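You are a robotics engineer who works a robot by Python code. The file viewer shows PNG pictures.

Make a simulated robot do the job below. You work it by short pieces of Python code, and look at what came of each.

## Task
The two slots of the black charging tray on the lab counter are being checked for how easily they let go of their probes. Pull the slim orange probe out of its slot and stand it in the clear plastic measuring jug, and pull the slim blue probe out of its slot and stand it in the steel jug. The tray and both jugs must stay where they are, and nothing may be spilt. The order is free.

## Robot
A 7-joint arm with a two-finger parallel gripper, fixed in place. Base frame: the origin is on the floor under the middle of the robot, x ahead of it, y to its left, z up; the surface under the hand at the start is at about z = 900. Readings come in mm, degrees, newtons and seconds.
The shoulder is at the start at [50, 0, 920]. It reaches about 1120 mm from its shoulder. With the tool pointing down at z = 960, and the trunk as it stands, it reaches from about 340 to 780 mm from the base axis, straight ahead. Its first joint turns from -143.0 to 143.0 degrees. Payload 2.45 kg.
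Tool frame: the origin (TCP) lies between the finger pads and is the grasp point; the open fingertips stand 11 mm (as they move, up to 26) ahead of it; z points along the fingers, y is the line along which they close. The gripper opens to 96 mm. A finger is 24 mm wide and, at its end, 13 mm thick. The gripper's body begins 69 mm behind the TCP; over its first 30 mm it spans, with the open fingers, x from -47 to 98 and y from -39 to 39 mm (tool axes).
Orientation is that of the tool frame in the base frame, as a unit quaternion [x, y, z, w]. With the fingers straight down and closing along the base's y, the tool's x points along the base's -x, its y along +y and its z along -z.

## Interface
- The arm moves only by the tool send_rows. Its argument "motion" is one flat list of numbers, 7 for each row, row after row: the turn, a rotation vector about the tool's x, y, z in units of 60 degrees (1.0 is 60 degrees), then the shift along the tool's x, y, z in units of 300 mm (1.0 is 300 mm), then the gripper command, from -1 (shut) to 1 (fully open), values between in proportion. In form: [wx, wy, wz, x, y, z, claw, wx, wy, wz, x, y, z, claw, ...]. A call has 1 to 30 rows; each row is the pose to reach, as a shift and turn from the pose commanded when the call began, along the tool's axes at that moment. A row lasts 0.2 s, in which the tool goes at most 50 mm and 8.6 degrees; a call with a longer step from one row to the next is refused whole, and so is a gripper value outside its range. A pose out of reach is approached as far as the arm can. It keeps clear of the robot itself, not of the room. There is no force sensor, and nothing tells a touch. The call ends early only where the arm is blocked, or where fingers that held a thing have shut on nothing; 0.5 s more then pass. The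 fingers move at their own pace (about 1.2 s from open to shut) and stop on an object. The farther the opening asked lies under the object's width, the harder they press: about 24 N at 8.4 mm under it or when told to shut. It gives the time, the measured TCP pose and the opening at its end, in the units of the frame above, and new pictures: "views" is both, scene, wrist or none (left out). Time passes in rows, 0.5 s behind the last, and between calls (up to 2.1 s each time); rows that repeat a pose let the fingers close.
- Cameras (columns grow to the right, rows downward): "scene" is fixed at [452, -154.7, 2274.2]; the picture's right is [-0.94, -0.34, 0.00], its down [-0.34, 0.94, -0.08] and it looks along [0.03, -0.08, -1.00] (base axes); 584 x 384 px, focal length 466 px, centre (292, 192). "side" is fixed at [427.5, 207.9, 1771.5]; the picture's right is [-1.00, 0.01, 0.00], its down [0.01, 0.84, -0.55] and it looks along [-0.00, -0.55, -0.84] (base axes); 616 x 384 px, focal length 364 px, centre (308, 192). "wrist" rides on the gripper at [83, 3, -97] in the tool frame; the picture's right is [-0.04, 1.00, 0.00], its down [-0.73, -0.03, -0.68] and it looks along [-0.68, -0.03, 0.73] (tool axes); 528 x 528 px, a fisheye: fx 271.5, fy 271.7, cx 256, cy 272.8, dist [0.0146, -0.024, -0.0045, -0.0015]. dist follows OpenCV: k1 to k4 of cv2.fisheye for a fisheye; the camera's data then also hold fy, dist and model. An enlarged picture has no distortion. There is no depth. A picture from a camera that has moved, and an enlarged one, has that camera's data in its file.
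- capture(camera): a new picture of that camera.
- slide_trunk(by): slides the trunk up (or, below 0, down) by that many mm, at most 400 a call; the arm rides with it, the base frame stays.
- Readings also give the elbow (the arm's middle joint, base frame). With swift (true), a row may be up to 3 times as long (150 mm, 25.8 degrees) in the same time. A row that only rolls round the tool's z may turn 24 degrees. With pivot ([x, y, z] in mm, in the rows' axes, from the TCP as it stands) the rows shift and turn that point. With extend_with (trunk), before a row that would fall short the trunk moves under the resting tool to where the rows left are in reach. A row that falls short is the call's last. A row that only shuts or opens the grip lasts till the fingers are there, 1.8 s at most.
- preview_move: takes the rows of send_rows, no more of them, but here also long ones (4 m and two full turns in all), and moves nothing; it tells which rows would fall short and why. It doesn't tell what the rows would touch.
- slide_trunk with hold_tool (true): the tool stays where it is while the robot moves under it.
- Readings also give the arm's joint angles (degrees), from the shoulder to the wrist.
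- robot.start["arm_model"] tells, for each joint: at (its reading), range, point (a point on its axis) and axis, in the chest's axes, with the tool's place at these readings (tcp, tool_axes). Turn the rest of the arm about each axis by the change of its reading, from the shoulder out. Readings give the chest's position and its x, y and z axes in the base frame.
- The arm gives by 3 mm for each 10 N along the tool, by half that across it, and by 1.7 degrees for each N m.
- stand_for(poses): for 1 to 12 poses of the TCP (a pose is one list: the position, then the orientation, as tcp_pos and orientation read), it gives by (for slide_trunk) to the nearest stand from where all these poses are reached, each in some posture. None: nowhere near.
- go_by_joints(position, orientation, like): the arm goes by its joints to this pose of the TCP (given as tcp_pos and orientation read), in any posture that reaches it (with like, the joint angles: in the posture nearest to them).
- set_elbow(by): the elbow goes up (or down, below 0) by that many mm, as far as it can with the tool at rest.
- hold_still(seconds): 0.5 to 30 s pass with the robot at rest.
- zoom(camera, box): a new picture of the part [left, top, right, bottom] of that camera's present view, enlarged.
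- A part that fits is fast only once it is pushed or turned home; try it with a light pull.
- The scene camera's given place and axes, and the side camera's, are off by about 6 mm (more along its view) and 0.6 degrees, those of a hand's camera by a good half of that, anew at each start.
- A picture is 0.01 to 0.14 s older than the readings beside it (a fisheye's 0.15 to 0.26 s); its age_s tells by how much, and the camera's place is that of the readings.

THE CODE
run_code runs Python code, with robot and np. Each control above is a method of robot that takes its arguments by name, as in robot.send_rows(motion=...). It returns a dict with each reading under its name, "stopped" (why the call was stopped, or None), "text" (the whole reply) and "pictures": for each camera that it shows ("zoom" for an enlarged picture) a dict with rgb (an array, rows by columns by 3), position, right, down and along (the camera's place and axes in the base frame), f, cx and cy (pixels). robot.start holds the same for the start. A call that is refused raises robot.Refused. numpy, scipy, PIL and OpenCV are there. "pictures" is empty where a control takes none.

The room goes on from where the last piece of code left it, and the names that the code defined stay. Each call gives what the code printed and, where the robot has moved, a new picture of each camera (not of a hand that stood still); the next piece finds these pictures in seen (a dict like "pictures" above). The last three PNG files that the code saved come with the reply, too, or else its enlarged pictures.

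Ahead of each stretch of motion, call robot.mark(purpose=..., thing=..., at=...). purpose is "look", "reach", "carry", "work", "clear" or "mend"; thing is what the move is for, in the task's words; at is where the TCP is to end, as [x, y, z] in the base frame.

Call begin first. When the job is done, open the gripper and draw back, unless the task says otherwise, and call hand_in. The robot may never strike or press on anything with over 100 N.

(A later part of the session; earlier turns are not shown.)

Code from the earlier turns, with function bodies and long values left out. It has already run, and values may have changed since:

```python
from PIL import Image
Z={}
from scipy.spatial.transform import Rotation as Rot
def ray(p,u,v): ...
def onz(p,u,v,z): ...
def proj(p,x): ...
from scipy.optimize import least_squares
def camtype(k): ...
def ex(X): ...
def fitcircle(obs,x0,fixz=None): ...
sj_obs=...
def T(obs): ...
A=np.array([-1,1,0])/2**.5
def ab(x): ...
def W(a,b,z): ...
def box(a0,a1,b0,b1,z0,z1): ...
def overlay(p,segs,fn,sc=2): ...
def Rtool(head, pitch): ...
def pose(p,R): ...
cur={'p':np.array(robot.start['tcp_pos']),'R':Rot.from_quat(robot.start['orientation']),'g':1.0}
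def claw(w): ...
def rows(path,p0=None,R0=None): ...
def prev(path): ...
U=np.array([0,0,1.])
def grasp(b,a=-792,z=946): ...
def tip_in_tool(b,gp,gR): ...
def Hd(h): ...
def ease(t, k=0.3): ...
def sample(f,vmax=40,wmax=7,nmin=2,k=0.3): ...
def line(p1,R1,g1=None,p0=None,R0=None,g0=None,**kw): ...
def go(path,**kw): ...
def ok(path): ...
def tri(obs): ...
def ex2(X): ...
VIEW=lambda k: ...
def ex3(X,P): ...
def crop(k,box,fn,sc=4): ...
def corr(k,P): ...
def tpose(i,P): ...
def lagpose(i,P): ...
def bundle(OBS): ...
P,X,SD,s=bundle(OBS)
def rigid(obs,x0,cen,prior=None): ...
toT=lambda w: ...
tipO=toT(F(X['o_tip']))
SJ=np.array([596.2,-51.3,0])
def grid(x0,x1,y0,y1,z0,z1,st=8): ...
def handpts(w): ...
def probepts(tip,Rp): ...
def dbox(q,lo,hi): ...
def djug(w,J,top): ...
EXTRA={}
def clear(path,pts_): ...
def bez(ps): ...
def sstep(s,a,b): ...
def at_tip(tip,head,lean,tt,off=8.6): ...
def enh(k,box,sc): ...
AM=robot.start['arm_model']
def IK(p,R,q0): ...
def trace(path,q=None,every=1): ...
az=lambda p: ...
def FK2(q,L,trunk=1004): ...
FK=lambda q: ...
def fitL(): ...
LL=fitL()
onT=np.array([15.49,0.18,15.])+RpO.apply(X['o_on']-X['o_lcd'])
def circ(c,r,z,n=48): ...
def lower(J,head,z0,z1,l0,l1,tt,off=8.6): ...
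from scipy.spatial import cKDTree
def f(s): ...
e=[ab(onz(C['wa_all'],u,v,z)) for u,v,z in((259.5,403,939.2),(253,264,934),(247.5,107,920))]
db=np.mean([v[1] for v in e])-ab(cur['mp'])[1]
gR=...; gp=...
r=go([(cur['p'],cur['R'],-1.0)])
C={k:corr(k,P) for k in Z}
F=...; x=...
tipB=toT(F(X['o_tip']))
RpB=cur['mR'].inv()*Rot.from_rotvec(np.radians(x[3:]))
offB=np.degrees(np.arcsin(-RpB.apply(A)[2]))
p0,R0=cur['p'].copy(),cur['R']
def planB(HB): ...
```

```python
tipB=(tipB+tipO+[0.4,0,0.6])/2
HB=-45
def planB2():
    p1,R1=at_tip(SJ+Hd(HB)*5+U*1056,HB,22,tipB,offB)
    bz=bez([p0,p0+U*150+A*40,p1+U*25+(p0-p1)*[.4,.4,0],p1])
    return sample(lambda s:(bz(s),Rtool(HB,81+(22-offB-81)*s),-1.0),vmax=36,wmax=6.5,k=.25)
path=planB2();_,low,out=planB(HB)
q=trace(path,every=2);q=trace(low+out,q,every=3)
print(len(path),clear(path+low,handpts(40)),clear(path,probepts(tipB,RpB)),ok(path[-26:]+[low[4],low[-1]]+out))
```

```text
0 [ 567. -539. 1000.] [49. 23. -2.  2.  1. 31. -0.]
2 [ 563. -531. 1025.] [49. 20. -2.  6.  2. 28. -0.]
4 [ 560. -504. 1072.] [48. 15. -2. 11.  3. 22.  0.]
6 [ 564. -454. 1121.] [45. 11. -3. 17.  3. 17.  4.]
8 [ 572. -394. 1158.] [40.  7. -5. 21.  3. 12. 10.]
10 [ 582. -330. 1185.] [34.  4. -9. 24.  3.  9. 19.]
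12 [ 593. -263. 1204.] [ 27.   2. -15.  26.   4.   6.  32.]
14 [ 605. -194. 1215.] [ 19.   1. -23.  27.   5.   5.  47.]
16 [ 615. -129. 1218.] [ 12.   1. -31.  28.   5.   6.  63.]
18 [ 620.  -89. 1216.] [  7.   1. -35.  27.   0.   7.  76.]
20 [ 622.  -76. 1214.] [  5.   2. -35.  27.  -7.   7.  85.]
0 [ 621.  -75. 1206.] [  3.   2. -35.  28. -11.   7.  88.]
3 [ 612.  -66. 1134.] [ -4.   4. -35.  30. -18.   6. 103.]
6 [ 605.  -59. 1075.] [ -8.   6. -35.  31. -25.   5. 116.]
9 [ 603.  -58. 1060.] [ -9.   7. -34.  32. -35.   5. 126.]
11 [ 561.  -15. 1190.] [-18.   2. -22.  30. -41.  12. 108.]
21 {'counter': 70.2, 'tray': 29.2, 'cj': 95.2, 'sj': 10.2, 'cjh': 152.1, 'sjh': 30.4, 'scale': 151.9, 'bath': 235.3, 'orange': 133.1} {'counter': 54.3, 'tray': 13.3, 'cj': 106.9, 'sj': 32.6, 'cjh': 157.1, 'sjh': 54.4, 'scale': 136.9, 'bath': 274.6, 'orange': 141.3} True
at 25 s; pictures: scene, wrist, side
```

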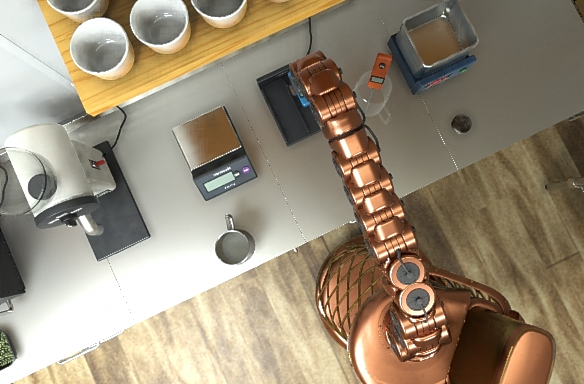

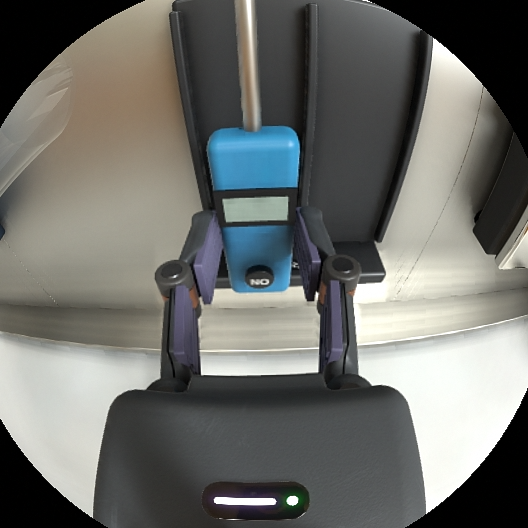

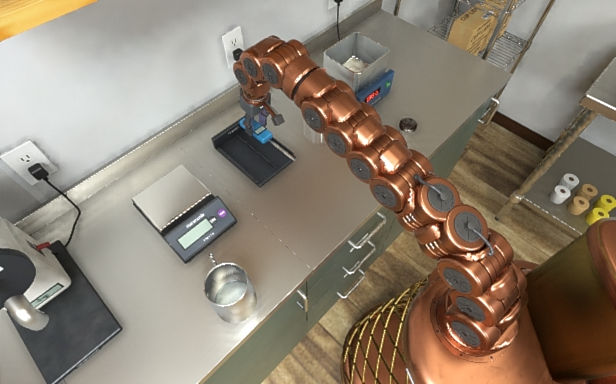

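```python
HB=-38
p1,R1=at_tip(SJ+Hd(HB)*5+U*1056,HB,22,tipB,offB)
bz=bez([p0,p0+U*190+A*45,p1+U*15+(p0-p1)*[.45,.45,0],p1])
path=sample(lambda s:(bz(s),Rtool(-45+(HB+45)*sstep(s,0,.42),81+(22-offB-81)*sstep(s,0,.58)),-1.0),vmax=36,wmax=6.5,k=.22)
_,low,out=planB(HB)
q=trace(path,every=2);q=trace(low+out,q,every=3)
print(len(path),clear(path+low,handpts(40)),clear(path,probepts(tipB,RpB)),ok(path[-26:]+[low[4],low[-1]]+out))
print('steel rim',fitcircle(sj_obs,[600,-50,1020,48]))
print('steel floor ring',fitcircle({'d_sj':[(235,250),(251,209),(284,179),(325,167),(366,174)],'s_sj':[(221,220),(235,180),(265,150),(240,272),(290,304)]},[596,-51,905,47]))
```

```text
0 [ 567. -539. 1000.] [49. 23. -2.  2.  1. 32. -0.]
2 [ 563. -533. 1025.] [49. 22. -2.  3.  1. 31. -1.]
4 [ 560. -517. 1066.] [48. 17. -2.  9.  3. 25. -2.]
6 [ 559. -494. 1100.] [47. 12. -1. 16.  5. 16. -5.]
8 [ 561. -465. 1130.] [44.  8. -0. 21.  7.  9. -9.]
10 [ 565. -431. 1154.] [ 40.   6.   2.  26.   7.   1. -11.]
12 [ 572. -390. 1175.] [35.  4.  1. 30.  8. -7. -9.]
14 [ 583. -325. 1197.] [ 27.   2.  -2.  32.  19. -11.  -9.]
16 [ 596. -257. 1210.] [ 17.   1.  -7.  33.  37. -10. -14.]
18 [ 608. -187. 1216.] [  6.   1. -10.  32.  58. -10. -25.]
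20 [ 618. -124. 1217.] [ -4.   2.  -9.  32.  75. -12. -38.]
22 [ 623.  -85. 1215.] [-11.   2.  -7.  31.  81. -14. -44.]
24 [ 624.  -73. 1214.] [-13.   2.  -6.  31.  82. -15. -46.]
0 [ 623.  -72. 1206.] [-14.   3.  -5.  31.  80. -16. -45.]
3 [ 614.  -64. 1134.] [-16.   4.  -4.  33.  74. -17. -34.]
6 [ 606.  -58. 1075.] [-17.   6.  -2.  34.  70. -18. -25.]
9 [ 604.  -57. 1060.] [-18.   6.  -1.  34.  68. -19. -23.]
11 [ 557.  -20. 1190.] [-27.  -0.   0.  33.  89. -20. -53.]
25 {'counter': 70.2, 'tray': 29.2, 'cj': 95.3, 'sj': 10.2, 'cjh': 152.2, 'sjh': 28.5, 'scale': 147.9, 'bath': 235.3, 'orange': 133.2} {'counter': 54.4, 'tray': 13.4, 'cj': 106.6, 'sj': 27.9, 'cjh': 157.1, 'sjh': 44.7, 'scale': 91.3, 'bath': 274.6, 'orange': 140.6} True
steel rim (array([ 596.24,  -51.26, 1026.71,   46.75]), np.float64(1.2392653761835533))
steel floor ring (array([595.75, -50.58, 907.31,  47.09]), np.float64(0.9804708355658249))
at 25 s; pictures: scene, wrist, side
```

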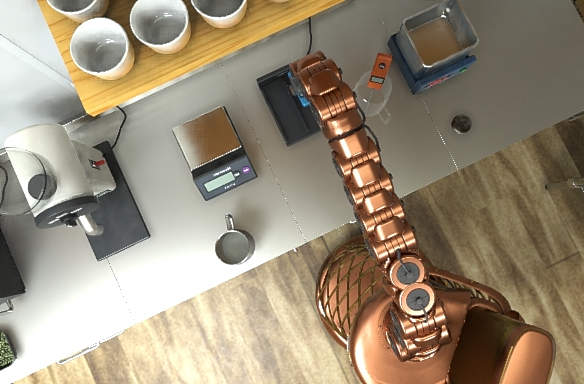

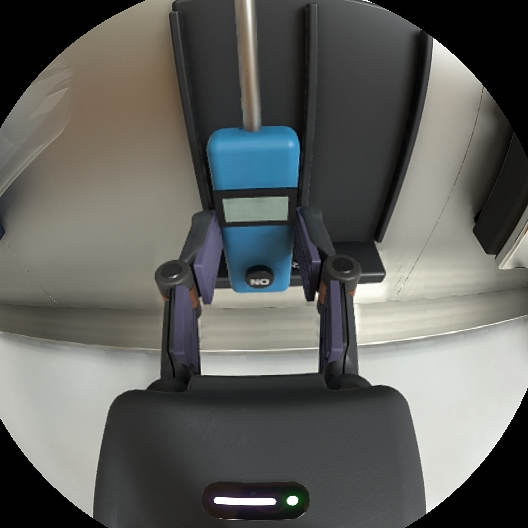

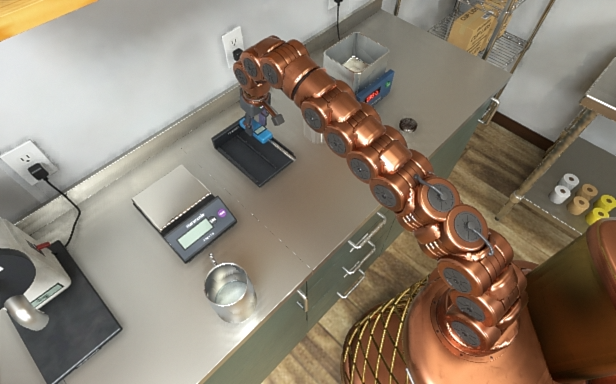

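```python
robot.mark(purpose='carry',thing='slim blue probe to the steel jug',at=[float(v) for v in low[-1][0]])
go(path)
Z['wd_all']=robot.zoom(camera='wrist',box=[150,100,370,320])['pictures']['zoom']
Z['dd']=robot.zoom(camera='side',box=[140,190,280,330])['pictures']['zoom']
Z['sd']=robot.zoom(camera='scene',box=[185,195,275,285])['pictures']['zoom']
C={k:corr(k,P) for k in Z}
tw=cur['mp']+cur['mR'].apply(tipB);print(tw,proj(C['sd'],tw),proj(C['dd'],tw))
ow=cur['mp']+cur['mR'].apply(onT+[.5,0,.5]);print(ow,proj(C['sd'],ow),proj(C['dd'],ow))
```

```text
clock: 30.4
tcp_pos: [624.8, -71.9, 1215.8]
orientation: [0.257, 0.743, -0.201, 0.584]
grip_width: 40.1
joint angles: [4.3, 0.6, -36.6, 28.9, 14.6, 3.4, 62.8]
elbow: [236.3, 195.2, 1312.8]
joints allow a turn about the tool's z of: [100.0, -300.0]
trunk travel left (down, up): [-580.0, 60.0]
chest position: [0.3, -1.0, 1004.4]
chest axes: [[1.0, 0.0, -0.0001], [0.0, 1.0, -0.0001], [0.0001, 0.0001, 1.0]]
stopped None err [0.31 0.72 1.69] [0.07 0.34 0.1 ]
[ 599.88  -52.85 1057.87] [290.44 221.94] [339.33 241.03]
[ 644.37  -87.51 1244.66] [182.65 142.87] [210.58  77.41]
at 30 s; pictures: scene, wrist, side, 128_zoom.png, 129_zoom.png, 130_zoom.png
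```

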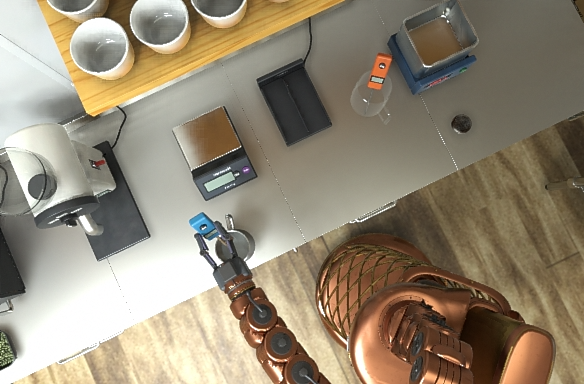

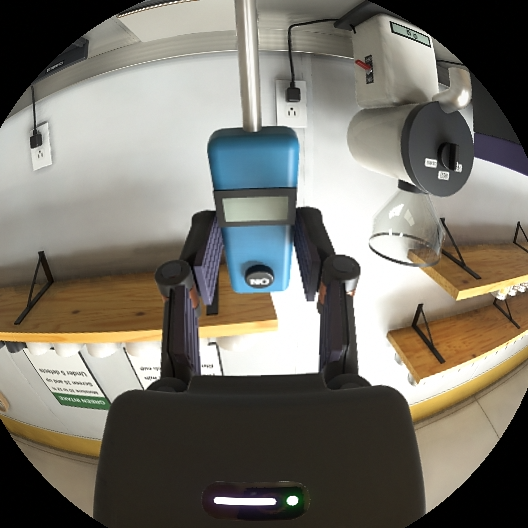

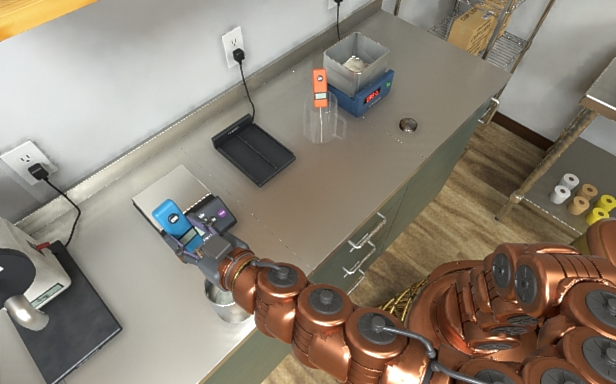

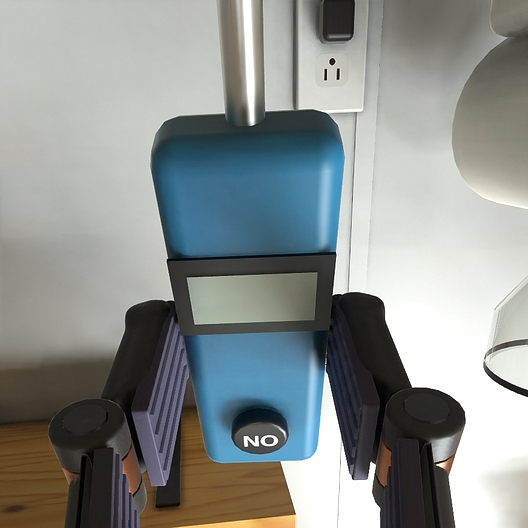

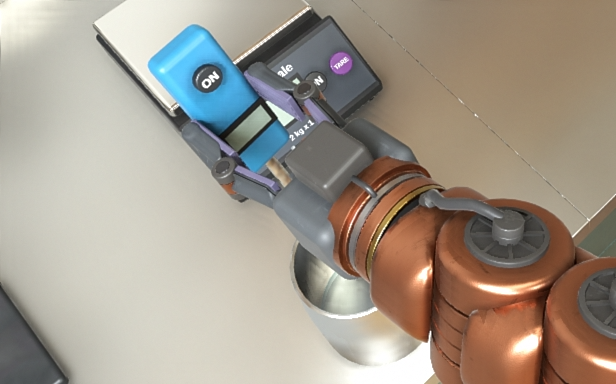

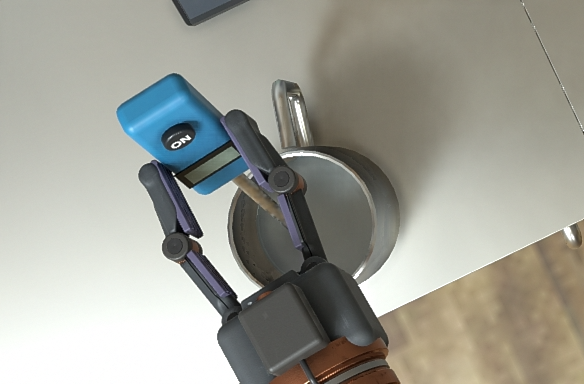

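```python
print(T([('sd',181,142),('dd',209,80)]))
S=[.04,.14,.27,.41,.55,.68,.79,.88,.94,.98,1.0]
low=[at_tip(SJ+Hd(HB)*(5-45*s)+U*(1056+(907.3-1056)*s),HB,22+7*s,tipB,offB)+(-1.0,) for s in S]
p,R,_=low[-1]
out=[(p+U*50-Hd(HB)*30,R,1),(p+U*130-Hd(HB)*60,R,1)]
print(ok(low+out));q=trace(low+out)
q=trace(low,every=20);print(np.round(FK2(q,LL)[2]))
print([ab(v)[0].round() for v in FK2(q,LL)[2]])
```

```text
(array([ 645.99,  -87.33, 1241.89]), array([0.13, 0.13]))
True
0 [ 624.  -72. 1208.] [  3.   1. -37.  29.  13.   3.  65.]
1 [ 622.  -70. 1193.] [  1.   1. -37.  30.  12.   3.  68.]
2 [ 619.  -68. 1173.] [ -1.   2. -38.  31.  12.   2.  71.]
3 [ 616.  -66. 1151.] [ -3.   3. -38.  31.  12.   2.  73.]
4 [ 613.  -64. 1130.] [ -5.   3. -39.  32.  12.   2.  76.]
5 [ 611.  -62. 1110.] [ -7.   4. -39.  32.  12.   1.  78.]
6 [ 608.  -60. 1093.] [ -8.   5. -39.  33.  13.   1.  79.]
7 [ 607.  -59. 1079.] [ -9.   5. -39.  33.  13.   1.  81.]
8 [ 605.  -58. 1070.] [-10.   6. -40.  34.  14.   0.  82.]
9 [ 604.  -57. 1064.] [-10.   6. -40.  34.  14.   0.  82.]
10 [ 604.  -57. 1061.] [-10.   6. -40.  34.  14.   0.  82.]
11 [ 580.  -38. 1111.] [-15.   4. -37.  34.   9.   2.  79.]
12 [ 557.  -20. 1191.] [-15.  -0. -33.  32.   1.   6.  73.]
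0 [ 624.  -72. 1208.] [  3.   1. -37.  29.  13.   3.  65.]
10 [ 604.  -57. 1061.] [-10.   6. -40.  34.  14.   0.  82.]
[[  51.   -1. 1005.]
 [  58.    1. 1074.]
 [  73.    3. 1142.]
 [  95.    7. 1209.]
 [ 104.   54. 1258.]
 [  95.  122. 1270.]
 [ 125.  185. 1268.]
 [ 181.  222. 1252.]
 [ 247.  220. 1228.]
 [ 345.  145. 1182.]
 [ 397.  105. 1158.]
 [ 448.   65. 1134.]]
[np.float64(-36.0), np.float64(-40.0), np.float64(-49.0), np.float64(-62.0), np.float64(-35.0), np.float64(19.0), np.float64(43.0), np.float64(29.0), np.float64(-19.0), np.float64(-142.0), np.float64(-206.0), np.float64(-271.0)]
at 30 s; pictures: scene, wrist, side
```

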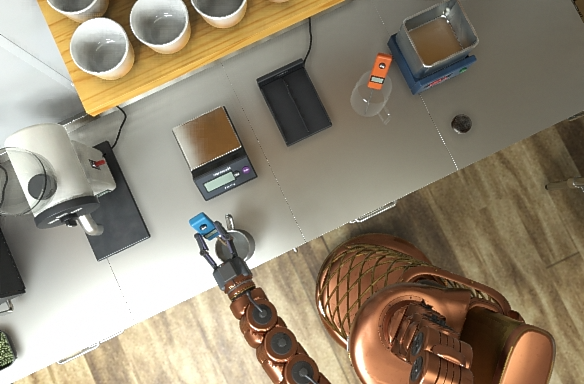

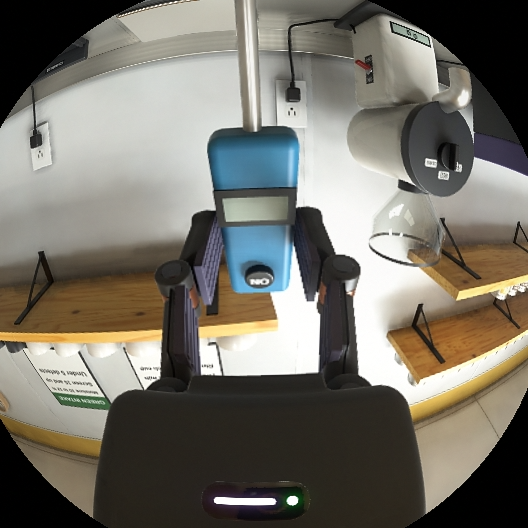

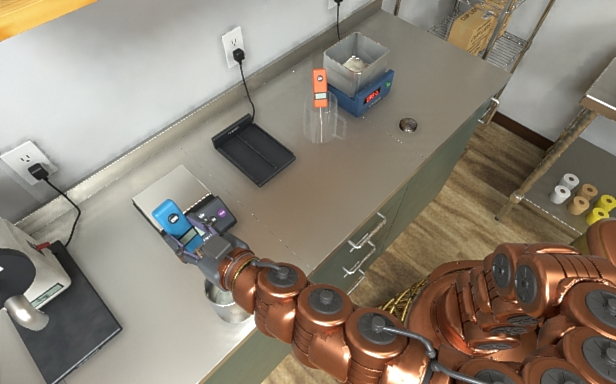

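```python
RNG=np.array(AM['range']);RNG[2]=[-36.7,36.7]
def IK(p,R,q0):
    def res(q):
        a,b=FK(q);return np.r_[a-p,np.degrees((R.inv()*b).as_rotvec())*5,(q-q0)*0.03]
    return least_squares(res,np.clip(q0,RNG[:,0]+1e-3,RNG[:,1]-1e-3),bounds=(RNG[:,0],RNG[:,1])).x
def lowB(h1):
    return [at_tip(SJ+Hd(HB)*5*(1-s)-Hd(h1)*40*s+U*(1056+(907.3-1056)*s),HB+(h1-HB)*s,22+7*s,tipB,offB)+(-1.0,) for s in S]
for h1 in(-38,-34,-31):
    print(h1);l=lowB(h1);trace(l);print(ok(l))
```

```text
-38
0 [ 624.  -72. 1208.] [  3.   1. -37.  29.  10.   3.  68.]
1 [ 622.  -70. 1193.] [  1.   1. -37.  30.   6.   3.  73.]
2 [ 619.  -68. 1173.] [ -1.   2. -37.  31.  -1.   2.  82.]
3 [ 616.  -66. 1151.] [ -3.   3. -37.  31. -10.   2.  93.]
4 [ 613.  -64. 1130.] [ -6.   4. -37.  32. -23.   2. 108.]
5 [ 611.  -62. 1110.] [ -7.   4. -37.  33. -38.   1. 125.]
6 [ 608.  -60. 1093.] [ -9.   5. -37.  33. -53.   1. 142.]
7 [ 607.  -59. 1079.] [-10.   6. -37.  33. -66.   1. 157.]
8 [ 605.  -58. 1070.] [-10.   6. -37.  34. -75.   1. 166.]
9 [ 604.  -57. 1064.] [-11.   6. -37.  34. -80.   1. 172.]
10 [ 604.  -57. 1061.] [-11.   6. -37.  34. -79.   2. 172.]
True
-34
0 [ 624.  -72. 1208.] [  3.   1. -37.  29.  11.   3.  67.]
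1 [ 622.  -70. 1193.] [  1.   1. -37.  30.   8.   2.  71.]
2 [ 619.  -68. 1173.] [ -1.   2. -37.  31.   2.   2.  78.]
3 [ 616.  -66. 1151.] [ -4.   3. -37.  32. -12.   1.  95.]
4 [ 613.  -64. 1130.] [ -6.   3. -37.  33. -55.   1. 139.]
5 [ 611.  -62. 1110.] [ -8.   4. -37.  33. -86.   1. 172.]
6 [ 609.  -60. 1093.] [ -9.   5. -37.  33. -84.   1. 172.]
7 [ 607.  -58. 1079.] [ -9.   5. -37.  33. -83.   1. 172.]
8 [ 606.  -57. 1070.] [-10.   6. -37.  33. -83.   1. 172.]
9 [ 605.  -56. 1064.] [-10.   6. -37.  33. -82.   1. 172.]
10 [ 604.  -56. 1061.] [-10.   6. -37.  33. -82.   1. 172.]
True
-31
0 [ 624.  -72. 1208.] [  3.   1. -37.  29.  12.   3.  67.]
1 [ 622.  -71. 1193.] [  1.   1. -37.  30.  10.   2.  69.]
2 [ 619.  -68. 1173.] [ -2.   2. -37.  31.   7.   1.  73.]
3 [ 616.  -66. 1151.] [ -4.   3. -37.  32.  -5.   0.  87.]
4 [ 613.  -64. 1130.] [ -6.   3. -37.  33.  22.  -1.  62.]
5 [ 611.  -62. 1110.] [ -8.   4. -36.  34.  23.  -2.  63.]
6 [ 609.  -60. 1093.] [-10.   5. -36.  35.  23.  -3.  63.]
7 [ 607.  -58. 1079.] [-11.   5. -36.  35.  24.  -4.  64.]
8 [ 606.  -57. 1070.] [-12.   6. -36.  35.  24.  -4.  64.]
9 [ 605.  -56. 1064.] [-12.   6. -36.  36.  24.  -4.  64.]
10 [ 605.  -56. 1061.] [-13.   6. -36.  36.  24.  -5.  65.]
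True
at 30 s; pictures: scene, wrist, side
```

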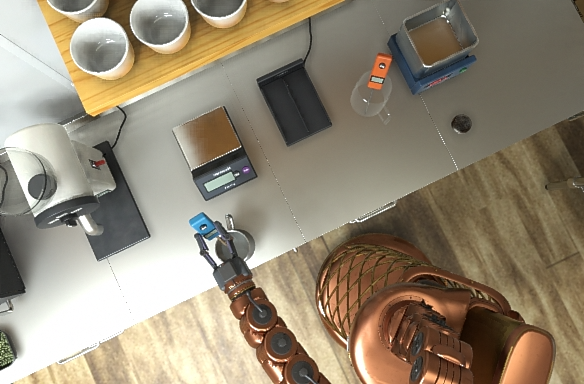

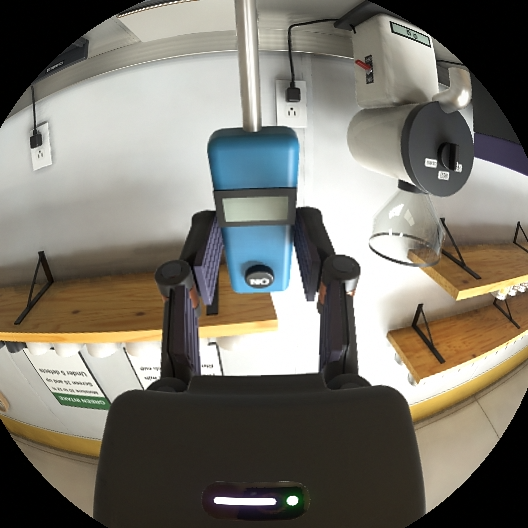

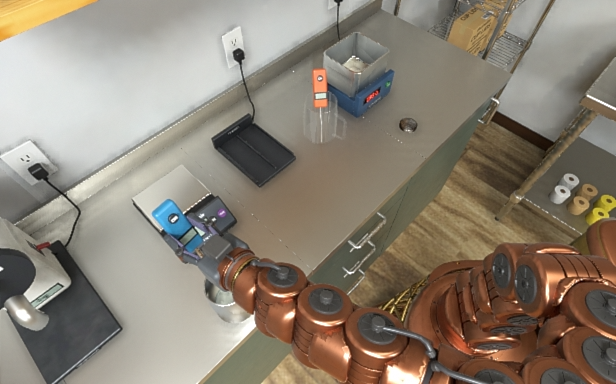

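```python
def lowB(h1,e=1.0):
    return [at_tip(SJ+Hd(HB)*5*(1-s)-Hd(h1)*40*s+U*(1056+(907.3-1056)*s),HB+(h1-HB)*(1-(1-s)**e),22+7*s,tipB,offB)+(-1.0,) for s in S]
for h1,e in((-31,2.5),(-48,1.3),(-54,1.3)):
    print(h1);l=lowB(h1,e);p,R,_=l[-1]
    out=[(p+U*50-Hd(h1)*30,R,1),(p+U*130-Hd(h1)*60,R,1)]
    trace(l+out);print(ok(l+out),clear(l,handpts(40)),[clear([a],probepts(tipB,RpB))['sj'] for a in l[-6:]])
```

```text
-31
0 [ 624.  -72. 1208.] [  3.   1. -37.  30.  14.   3.  64.]
1 [ 622.  -70. 1193.] [  0.   1. -36.  31.  14.   1.  65.]
2 [ 620.  -67. 1173.] [ -2.   2. -36.  32.  14.   0.  65.]
3 [ 617.  -65. 1151.] [ -5.   3. -36.  33.  15.  -1.  66.]
4 [ 614.  -63. 1130.] [ -7.   3. -36.  34.  16.  -2.  66.]
5 [ 612.  -60. 1110.] [ -9.   4. -36.  34.  17.  -3.  67.]
6 [ 609.  -59. 1093.] [-10.   5. -36.  35.  18.  -4.  68.]
7 [ 607.  -57. 1079.] [-11.   5. -36.  35.  19.  -4.  69.]
8 [ 606.  -56. 1070.] [-12.   6. -36.  36.  19.  -4.  70.]
9 [ 605.  -56. 1064.] [-12.   6. -36.  36.  20.  -4.  70.]
10 [ 605.  -56. 1061.] [-12.   6. -37.  36.  20.  -4.  70.]
11 [ 579.  -40. 1111.] [-17.   3. -34.  36.  16.  -2.  66.]
12 [ 553.  -25. 1191.] [-17.  -1. -31.  34.  10.   2.  60.]
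True {'counter': 78.4, 'tray': 279.4, 'cj': 490.4, 'sj': 11.2, 'cjh': 502.1, 'sjh': 27.7, 'scale': 144.9, 'bath': 625.8, 'orange': 515.3} [16.5, 8.8, 4.6, 2.7, 0.1, 0.7]
-48
0 [ 624.  -72. 1208.] [  3.   1. -37.  29.   8.   3.  70.]
1 [ 622.  -71. 1193.] [  2.   2. -37.  29.   2.   4.  78.]
2 [ 619.  -69. 1173.] [ -0.   2. -37.  30.  -4.   4.  86.]
3 [ 616.  -67. 1151.] [ -2.   3. -37.  30.  -8.   5.  93.]
4 [ 613.  -65. 1130.] [ -3.   4. -37.  30. -11.   6.  98.]
5 [ 610.  -63. 1110.] [ -4.   5. -37.  30. -12.   6. 101.]
6 [ 608.  -61. 1093.] [ -5.   5. -37.  30. -13.   6. 104.]
7 [ 606.  -60. 1079.] [ -6.   6. -37.  30. -13.   6. 106.]
8 [ 604.  -59. 1070.] [ -6.   6. -37.  30. -14.   7. 108.]
9 [ 603.  -58. 1064.] [ -7.   7. -37.  30. -14.   7. 109.]
10 [ 603.  -58. 1061.] [ -7.   7. -37.  30. -14.   7. 109.]
11 [ 583.  -36. 1111.] [-12.   5. -33.  31. -17.   9. 104.]
12 [ 563.  -13. 1191.] [-14.   2. -28.  29. -21.  12.  95.]
True {'counter': 78.4, 'tray': 277.0, 'cj': 482.8, 'sj': 11.2, 'cjh': 497.3, 'sjh': 31.8, 'scale': 150.6, 'bath': 630.7, 'orange': 509.7} [16.4, 8.2, 4.3, 2.5, 0.1, 0.7]
-54
0 [ 624.  -72. 1208.] [  3.   1. -37.  29.   7.   4.  71.]
1 [ 622.  -71. 1193.] [  2.   2. -37.  29.  -0.   4.  80.]
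2 [ 619.  -69. 1173.] [  1.   2. -37.  29.  -5.   6.  88.]
3 [ 616.  -67. 1151.] [ -1.   3. -37.  29.  -8.   7.  93.]
4 [ 613.  -65. 1130.] [ -1.   4. -37.  29.  -9.   8.  97.]
5 [ 610.  -63. 1110.] [ -2.   5. -37.  28. -10.   9. 100.]
6 [ 607.  -62. 1093.] [ -3.   6. -37.  28. -10.   9. 102.]
7 [ 605.  -61. 1079.] [ -3.   6. -37.  28. -10.  10. 104.]
8 [ 604.  -60. 1070.] [ -3.   7. -37.  28. -10.  10. 105.]
9 [ 603.  -59. 1064.] [ -3.   7. -37.  28. -10.  10. 106.]
10 [ 602.  -59. 1061.] [ -4.   7. -37.  28. -10.  10. 107.]
11 [ 585.  -34. 1111.] [ -8.   5. -34.  28. -12.  12. 101.]
12 [ 567.  -10. 1191.] [-10.   3. -29.  26. -15.  16.  93.]
True {'counter': 78.4, 'tray': 277.3, 'cj': 481.2, 'sj': 11.2, 'cjh': 494.8, 'sjh': 30.1, 'scale': 147.2, 'bath': 628.1, 'orange': 508.7} [16.3, 7.9, 4.1, 2.5, 0.1, 0.7]
at 30 s; pictures: scene, wrist, side
```

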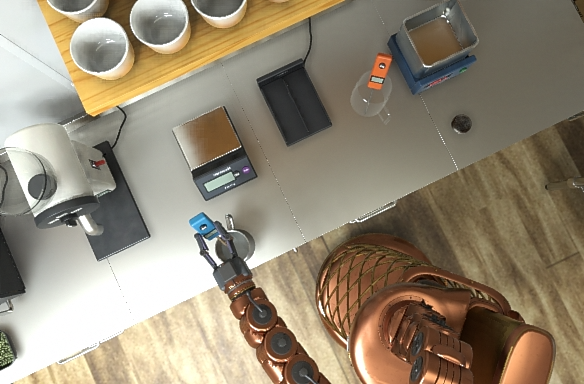

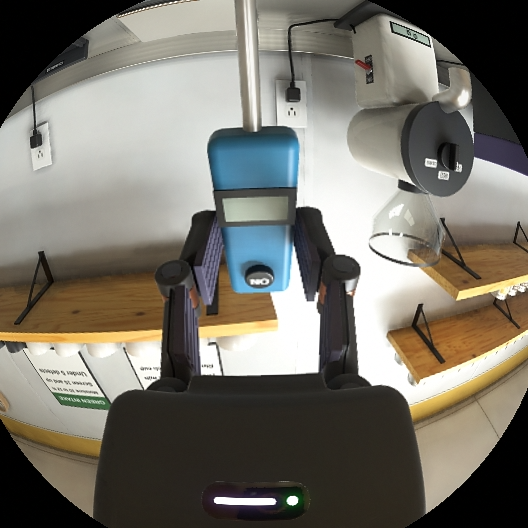

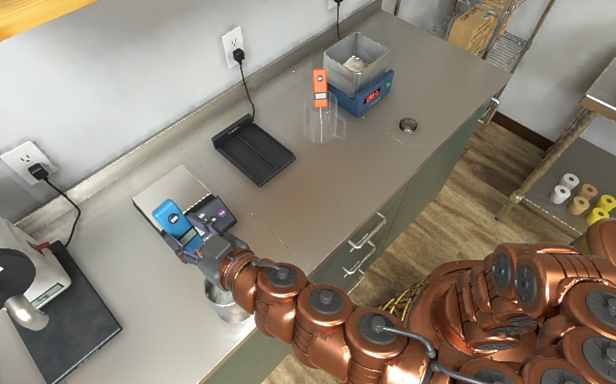

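```python
SJ=np.array([595.2,-51.2,0]);H1=-50
low=lowB(H1,1.3)
if ok(low):
    go(low)
    Z['we_all']=robot.zoom(camera='wrist',box=[150,100,370,320])['pictures']['zoom']
    Z['de']=robot.zoom(camera='side',box=[170,220,280,330])['pictures']['zoom']
    Z['se']=robot.zoom(camera='scene',box=[185,195,275,285])['pictures']['zoom']
    C={k:corr(k,P) for k in Z}
    tw=cur['mp']+cur['mR'].apply(tipB);print(tw,np.linalg.norm(tw[:2]-SJ[:2]))
    ow=cur['mp']+cur['mR'].apply(onT+[.5,0,.5]);print(ow,proj(C['se'],ow),proj(C['de'],ow))
```

```text
clock: 32.9
tcp_pos: [602.1, -58.1, 1062.4]
orientation: [0.347, 0.743, -0.242, 0.518]
grip_width: 40.1
joint angles: [-7.8, 7.1, -32.7, 30.2, -28.9, 8.3, 120.1]
elbow: [271.5, 220.1, 1263.8]
joints allow a turn about the tool's z of: [60.0, -320.0]
trunk travel left (down, up): [-579.0, 61.0]
chest position: [0.1, 0.4, 1003.2]
chest axes: [[1.0, 0.0, 0.0], [0.0, 1.0, -0.0002], [0.0, 0.0002, 1.0]]
stopped None err [ 0.35 -0.05  1.87] [ 0.07 -0.12  0.02]
[570.08 -20.82 909.07] 39.42003660908052
[ 620.05  -79.8  1088.22] [267.3  169.67] [255.31 138.52]
at 33 s; pictures: scene, wrist, side, 144_zoom.png, 145_zoom.png, 146_zoom.png
```

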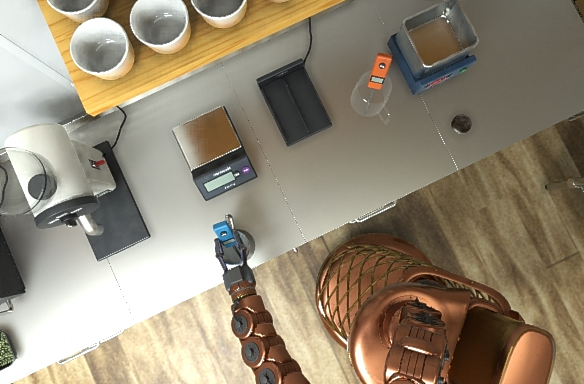

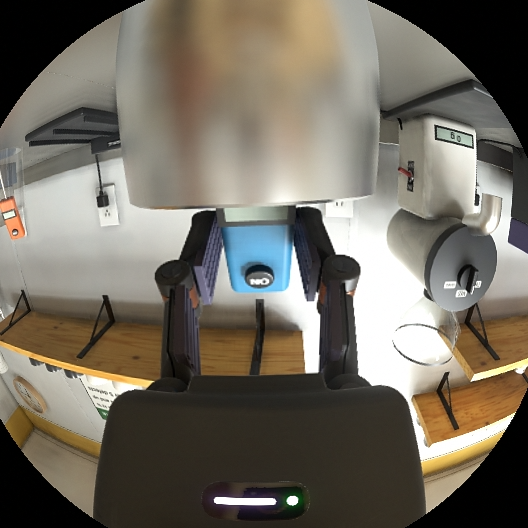

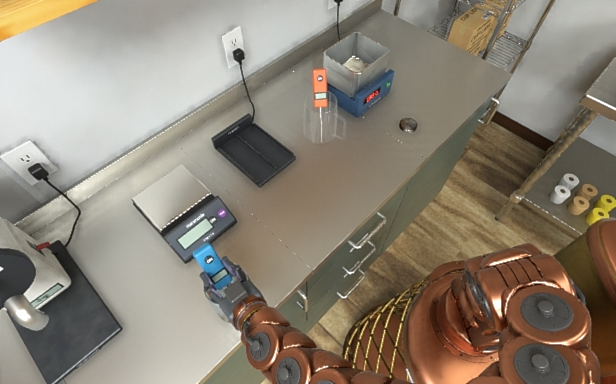

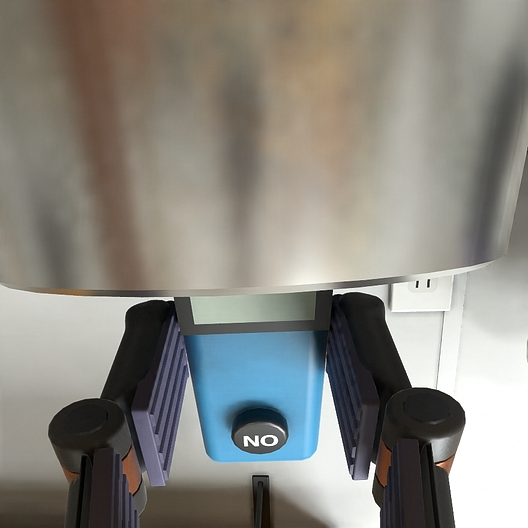

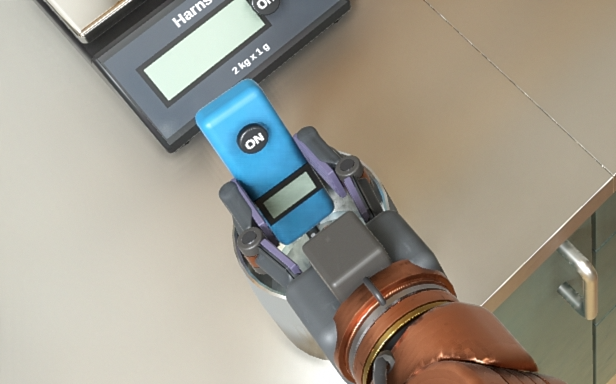

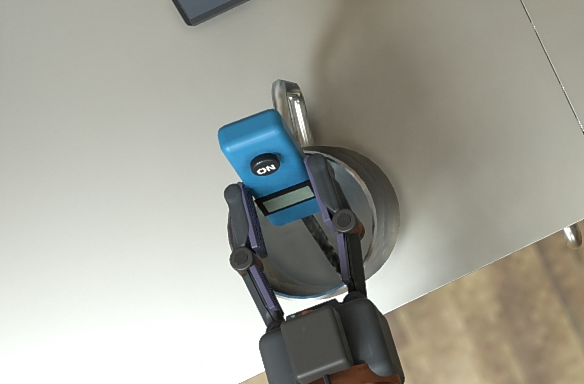

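```python
pr,Rr=cur['p'].copy(),cur['R']
EXTRA['blue']=cKDTree(pr+Rr.apply(probepts(tipB,RpB)))
end=pr-Hd(H1)*115+U*125
bz=bez([pr,pr-Hd(H1)*70+U*35,end])
path=[(pr,Rr,claw(62))]+sample(lambda s:(bz(s),Rr,claw(62) if s<.2 else 1.0),vmax=28,k=.35)
print(len(path),clear(path,handpts(62)),clear(path,handpts(96)));trace(path,every=3)
if ok(path):
    robot.mark(purpose='clear',thing='slim blue probe in the steel jug',at=[float(v) for v in end])
    go(path)
    Z['df']=robot.zoom(camera='side',box=[170,220,280,330])['pictures']['zoom']
    Z['sf']=robot.zoom(camera='scene',box=[198,203,273,278])['pictures']['zoom']
    Z['df2']=robot.zoom(camera='side',box=[205,60,365,195])['pictures']['zoom']
```

```text
11 {'counter': 78.4, 'tray': 269.1, 'cj': 472.1, 'sj': 11.2, 'cjh': 485.5, 'sjh': 33.8, 'scale': 149.8, 'bath': 618.8, 'orange': 499.4, 'blue': 11.0} {'counter': 78.4, 'tray': 257.5, 'cj': 457.1, 'sj': 12.7, 'cjh': 469.4, 'sjh': 42.0, 'scale': 149.8, 'bath': 602.5, 'orange': 484.7, 'blue': 27.9}
0 [ 602.  -58. 1061.] [ -8.   7. -33.  30. -29.   8. 120.]
3 [ 583.  -36. 1078.] [-14.   6. -31.  31. -29.  10. 118.]
6 [ 548.    6. 1134.] [-22.   4. -26.  30. -30.  13. 112.]
9 [ 529.   29. 1182.] [-26.   2. -23.  29. -31.  17. 106.]
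10 [ 528.   30. 1186.] [-26.   2. -23.  29. -31.  17. 106.]
clock: 36.0
tcp_pos: [529.0, 32.3, 1185.9]
orientation: [0.346, 0.743, -0.241, 0.519]
grip_width: 96.0
joint angles: [-26.9, 2.5, -21.2, 29.3, -36.1, 17.3, 109.0]
elbow: [167.5, 216.2, 1379.8]
joints allow a turn about the tool's z of: [90.0, -290.0]
trunk travel left (down, up): [-579.0, 61.0]
chest position: [-0.2, 1.4, 1004.0]
chest axes: [[1.0, 0.0, 0.0], [0.0, 1.0, -0.0002], [0.0, 0.0002, 1.0]]
stopped None err [1.17 2.26 0.37] [-0.11 -0.19  0.02]
at 36 s; pictures: scene, wrist, side, 150_zoom.png, 151_zoom.png, 152_zoom.png
```

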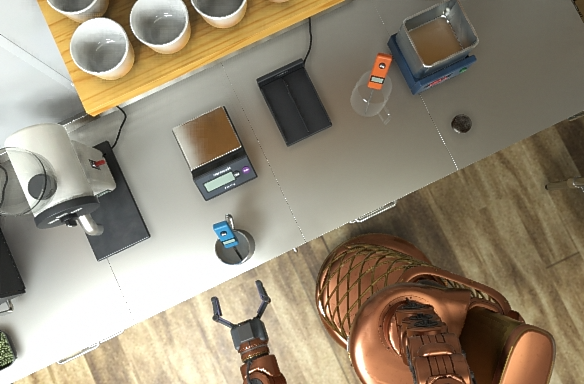

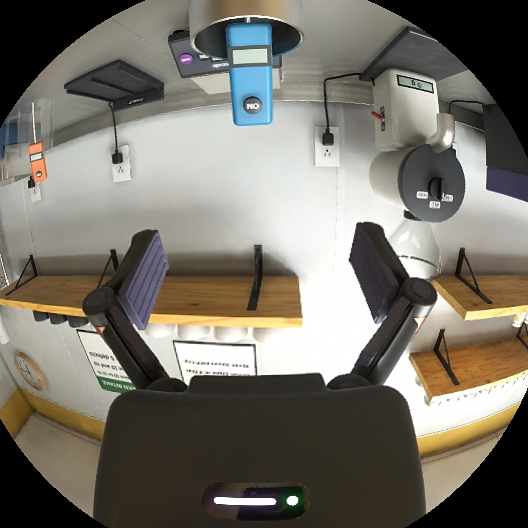

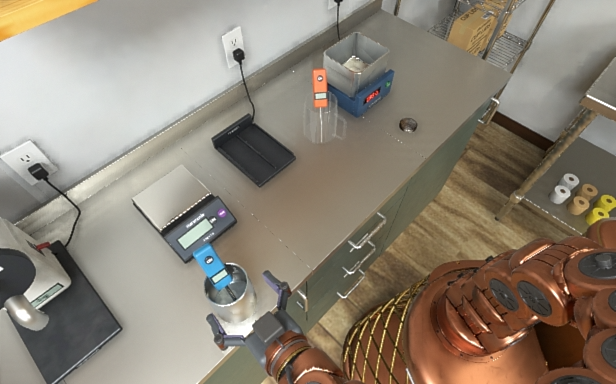

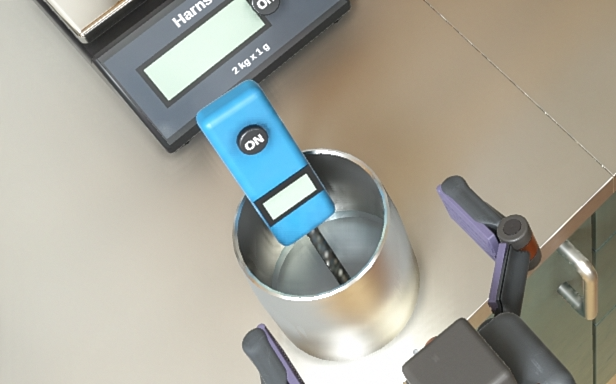

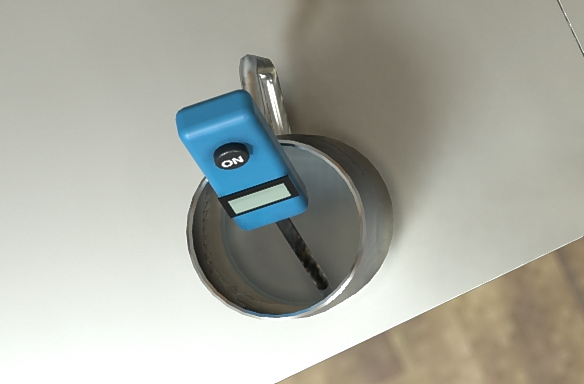

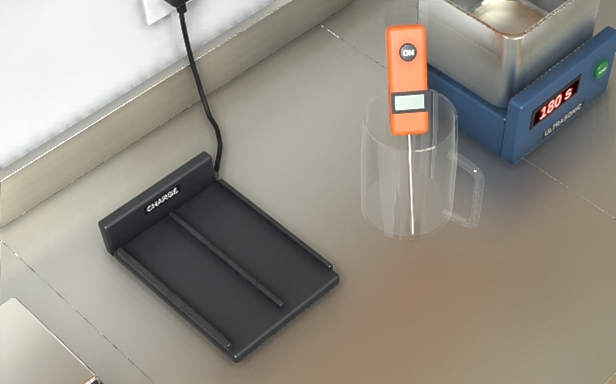

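```python
Z['sg']=robot.zoom(camera='scene',box=[335,60,410,135])['pictures']['zoom']
Z['sh']=robot.zoom(camera='scene',box=[245,55,345,155])['pictures']['zoom']
C={k:corr(k,P) for k in Z}
bl=lambda a,b:((Z[a]['rgb'].astype(int)+Z[b]['rgb'])//2).astype(np.uint8)[:,120:470]
Image.fromarray(np.hstack([bl('s_cj','sg'),bl('s_sj','sf'),bl('s_tray','sh')])).resize((1575,576)).save('a.png')
on=T([('sf',232,161),('df',254,142)])[0];tp=onz(C['sf'],323,287,907)
d=on-tp;print(on,tp,np.linalg.norm(d),'lean',np.degrees(np.arctan2(np.linalg.norm(d[:2]),d[2]))+5.7)
print('tray shift',onz(C['sh'],263,350,909)-onz(C['s_tray'],268,348,909))
```

```text
[ 622.03  -79.8  1083.15] [573.13 -19.35 907.  ] 192.54755057145968 lean 29.51869289047426
tray shift [3.13 2.78 0.  ]
at 36 s; pictures: a.png
```

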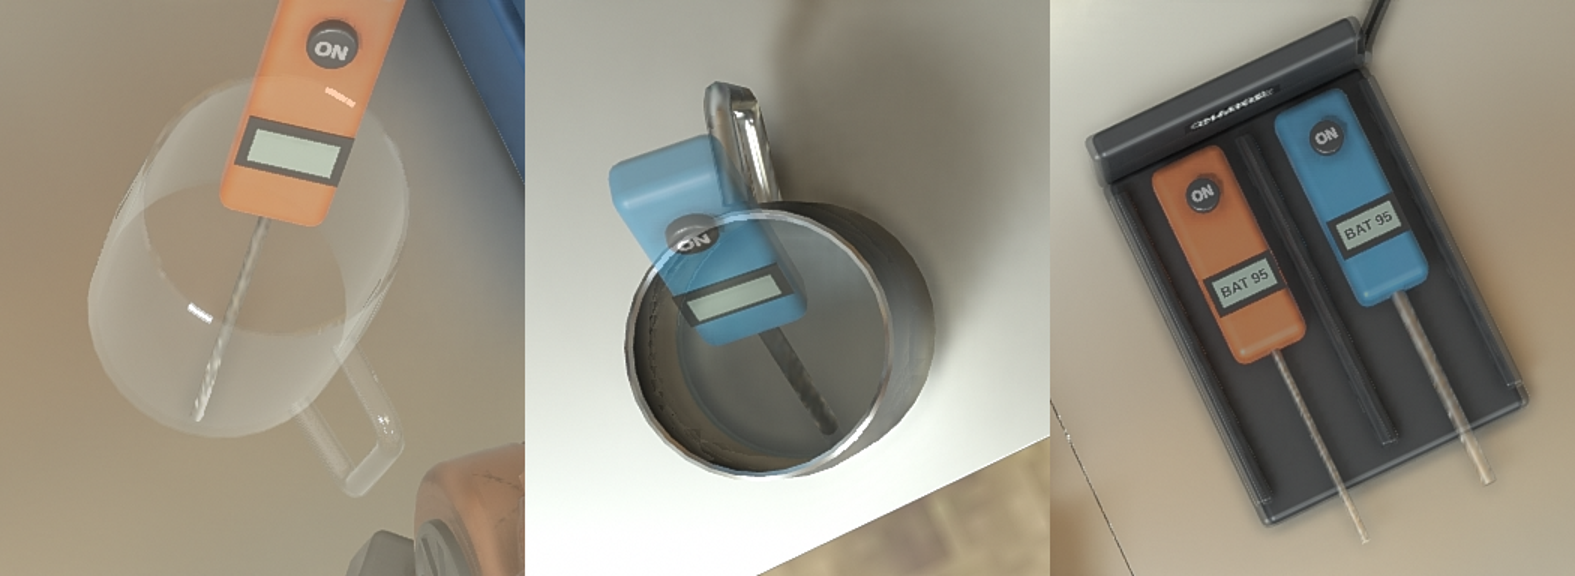

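Request:
hand_in()

```text
Handed in.
```

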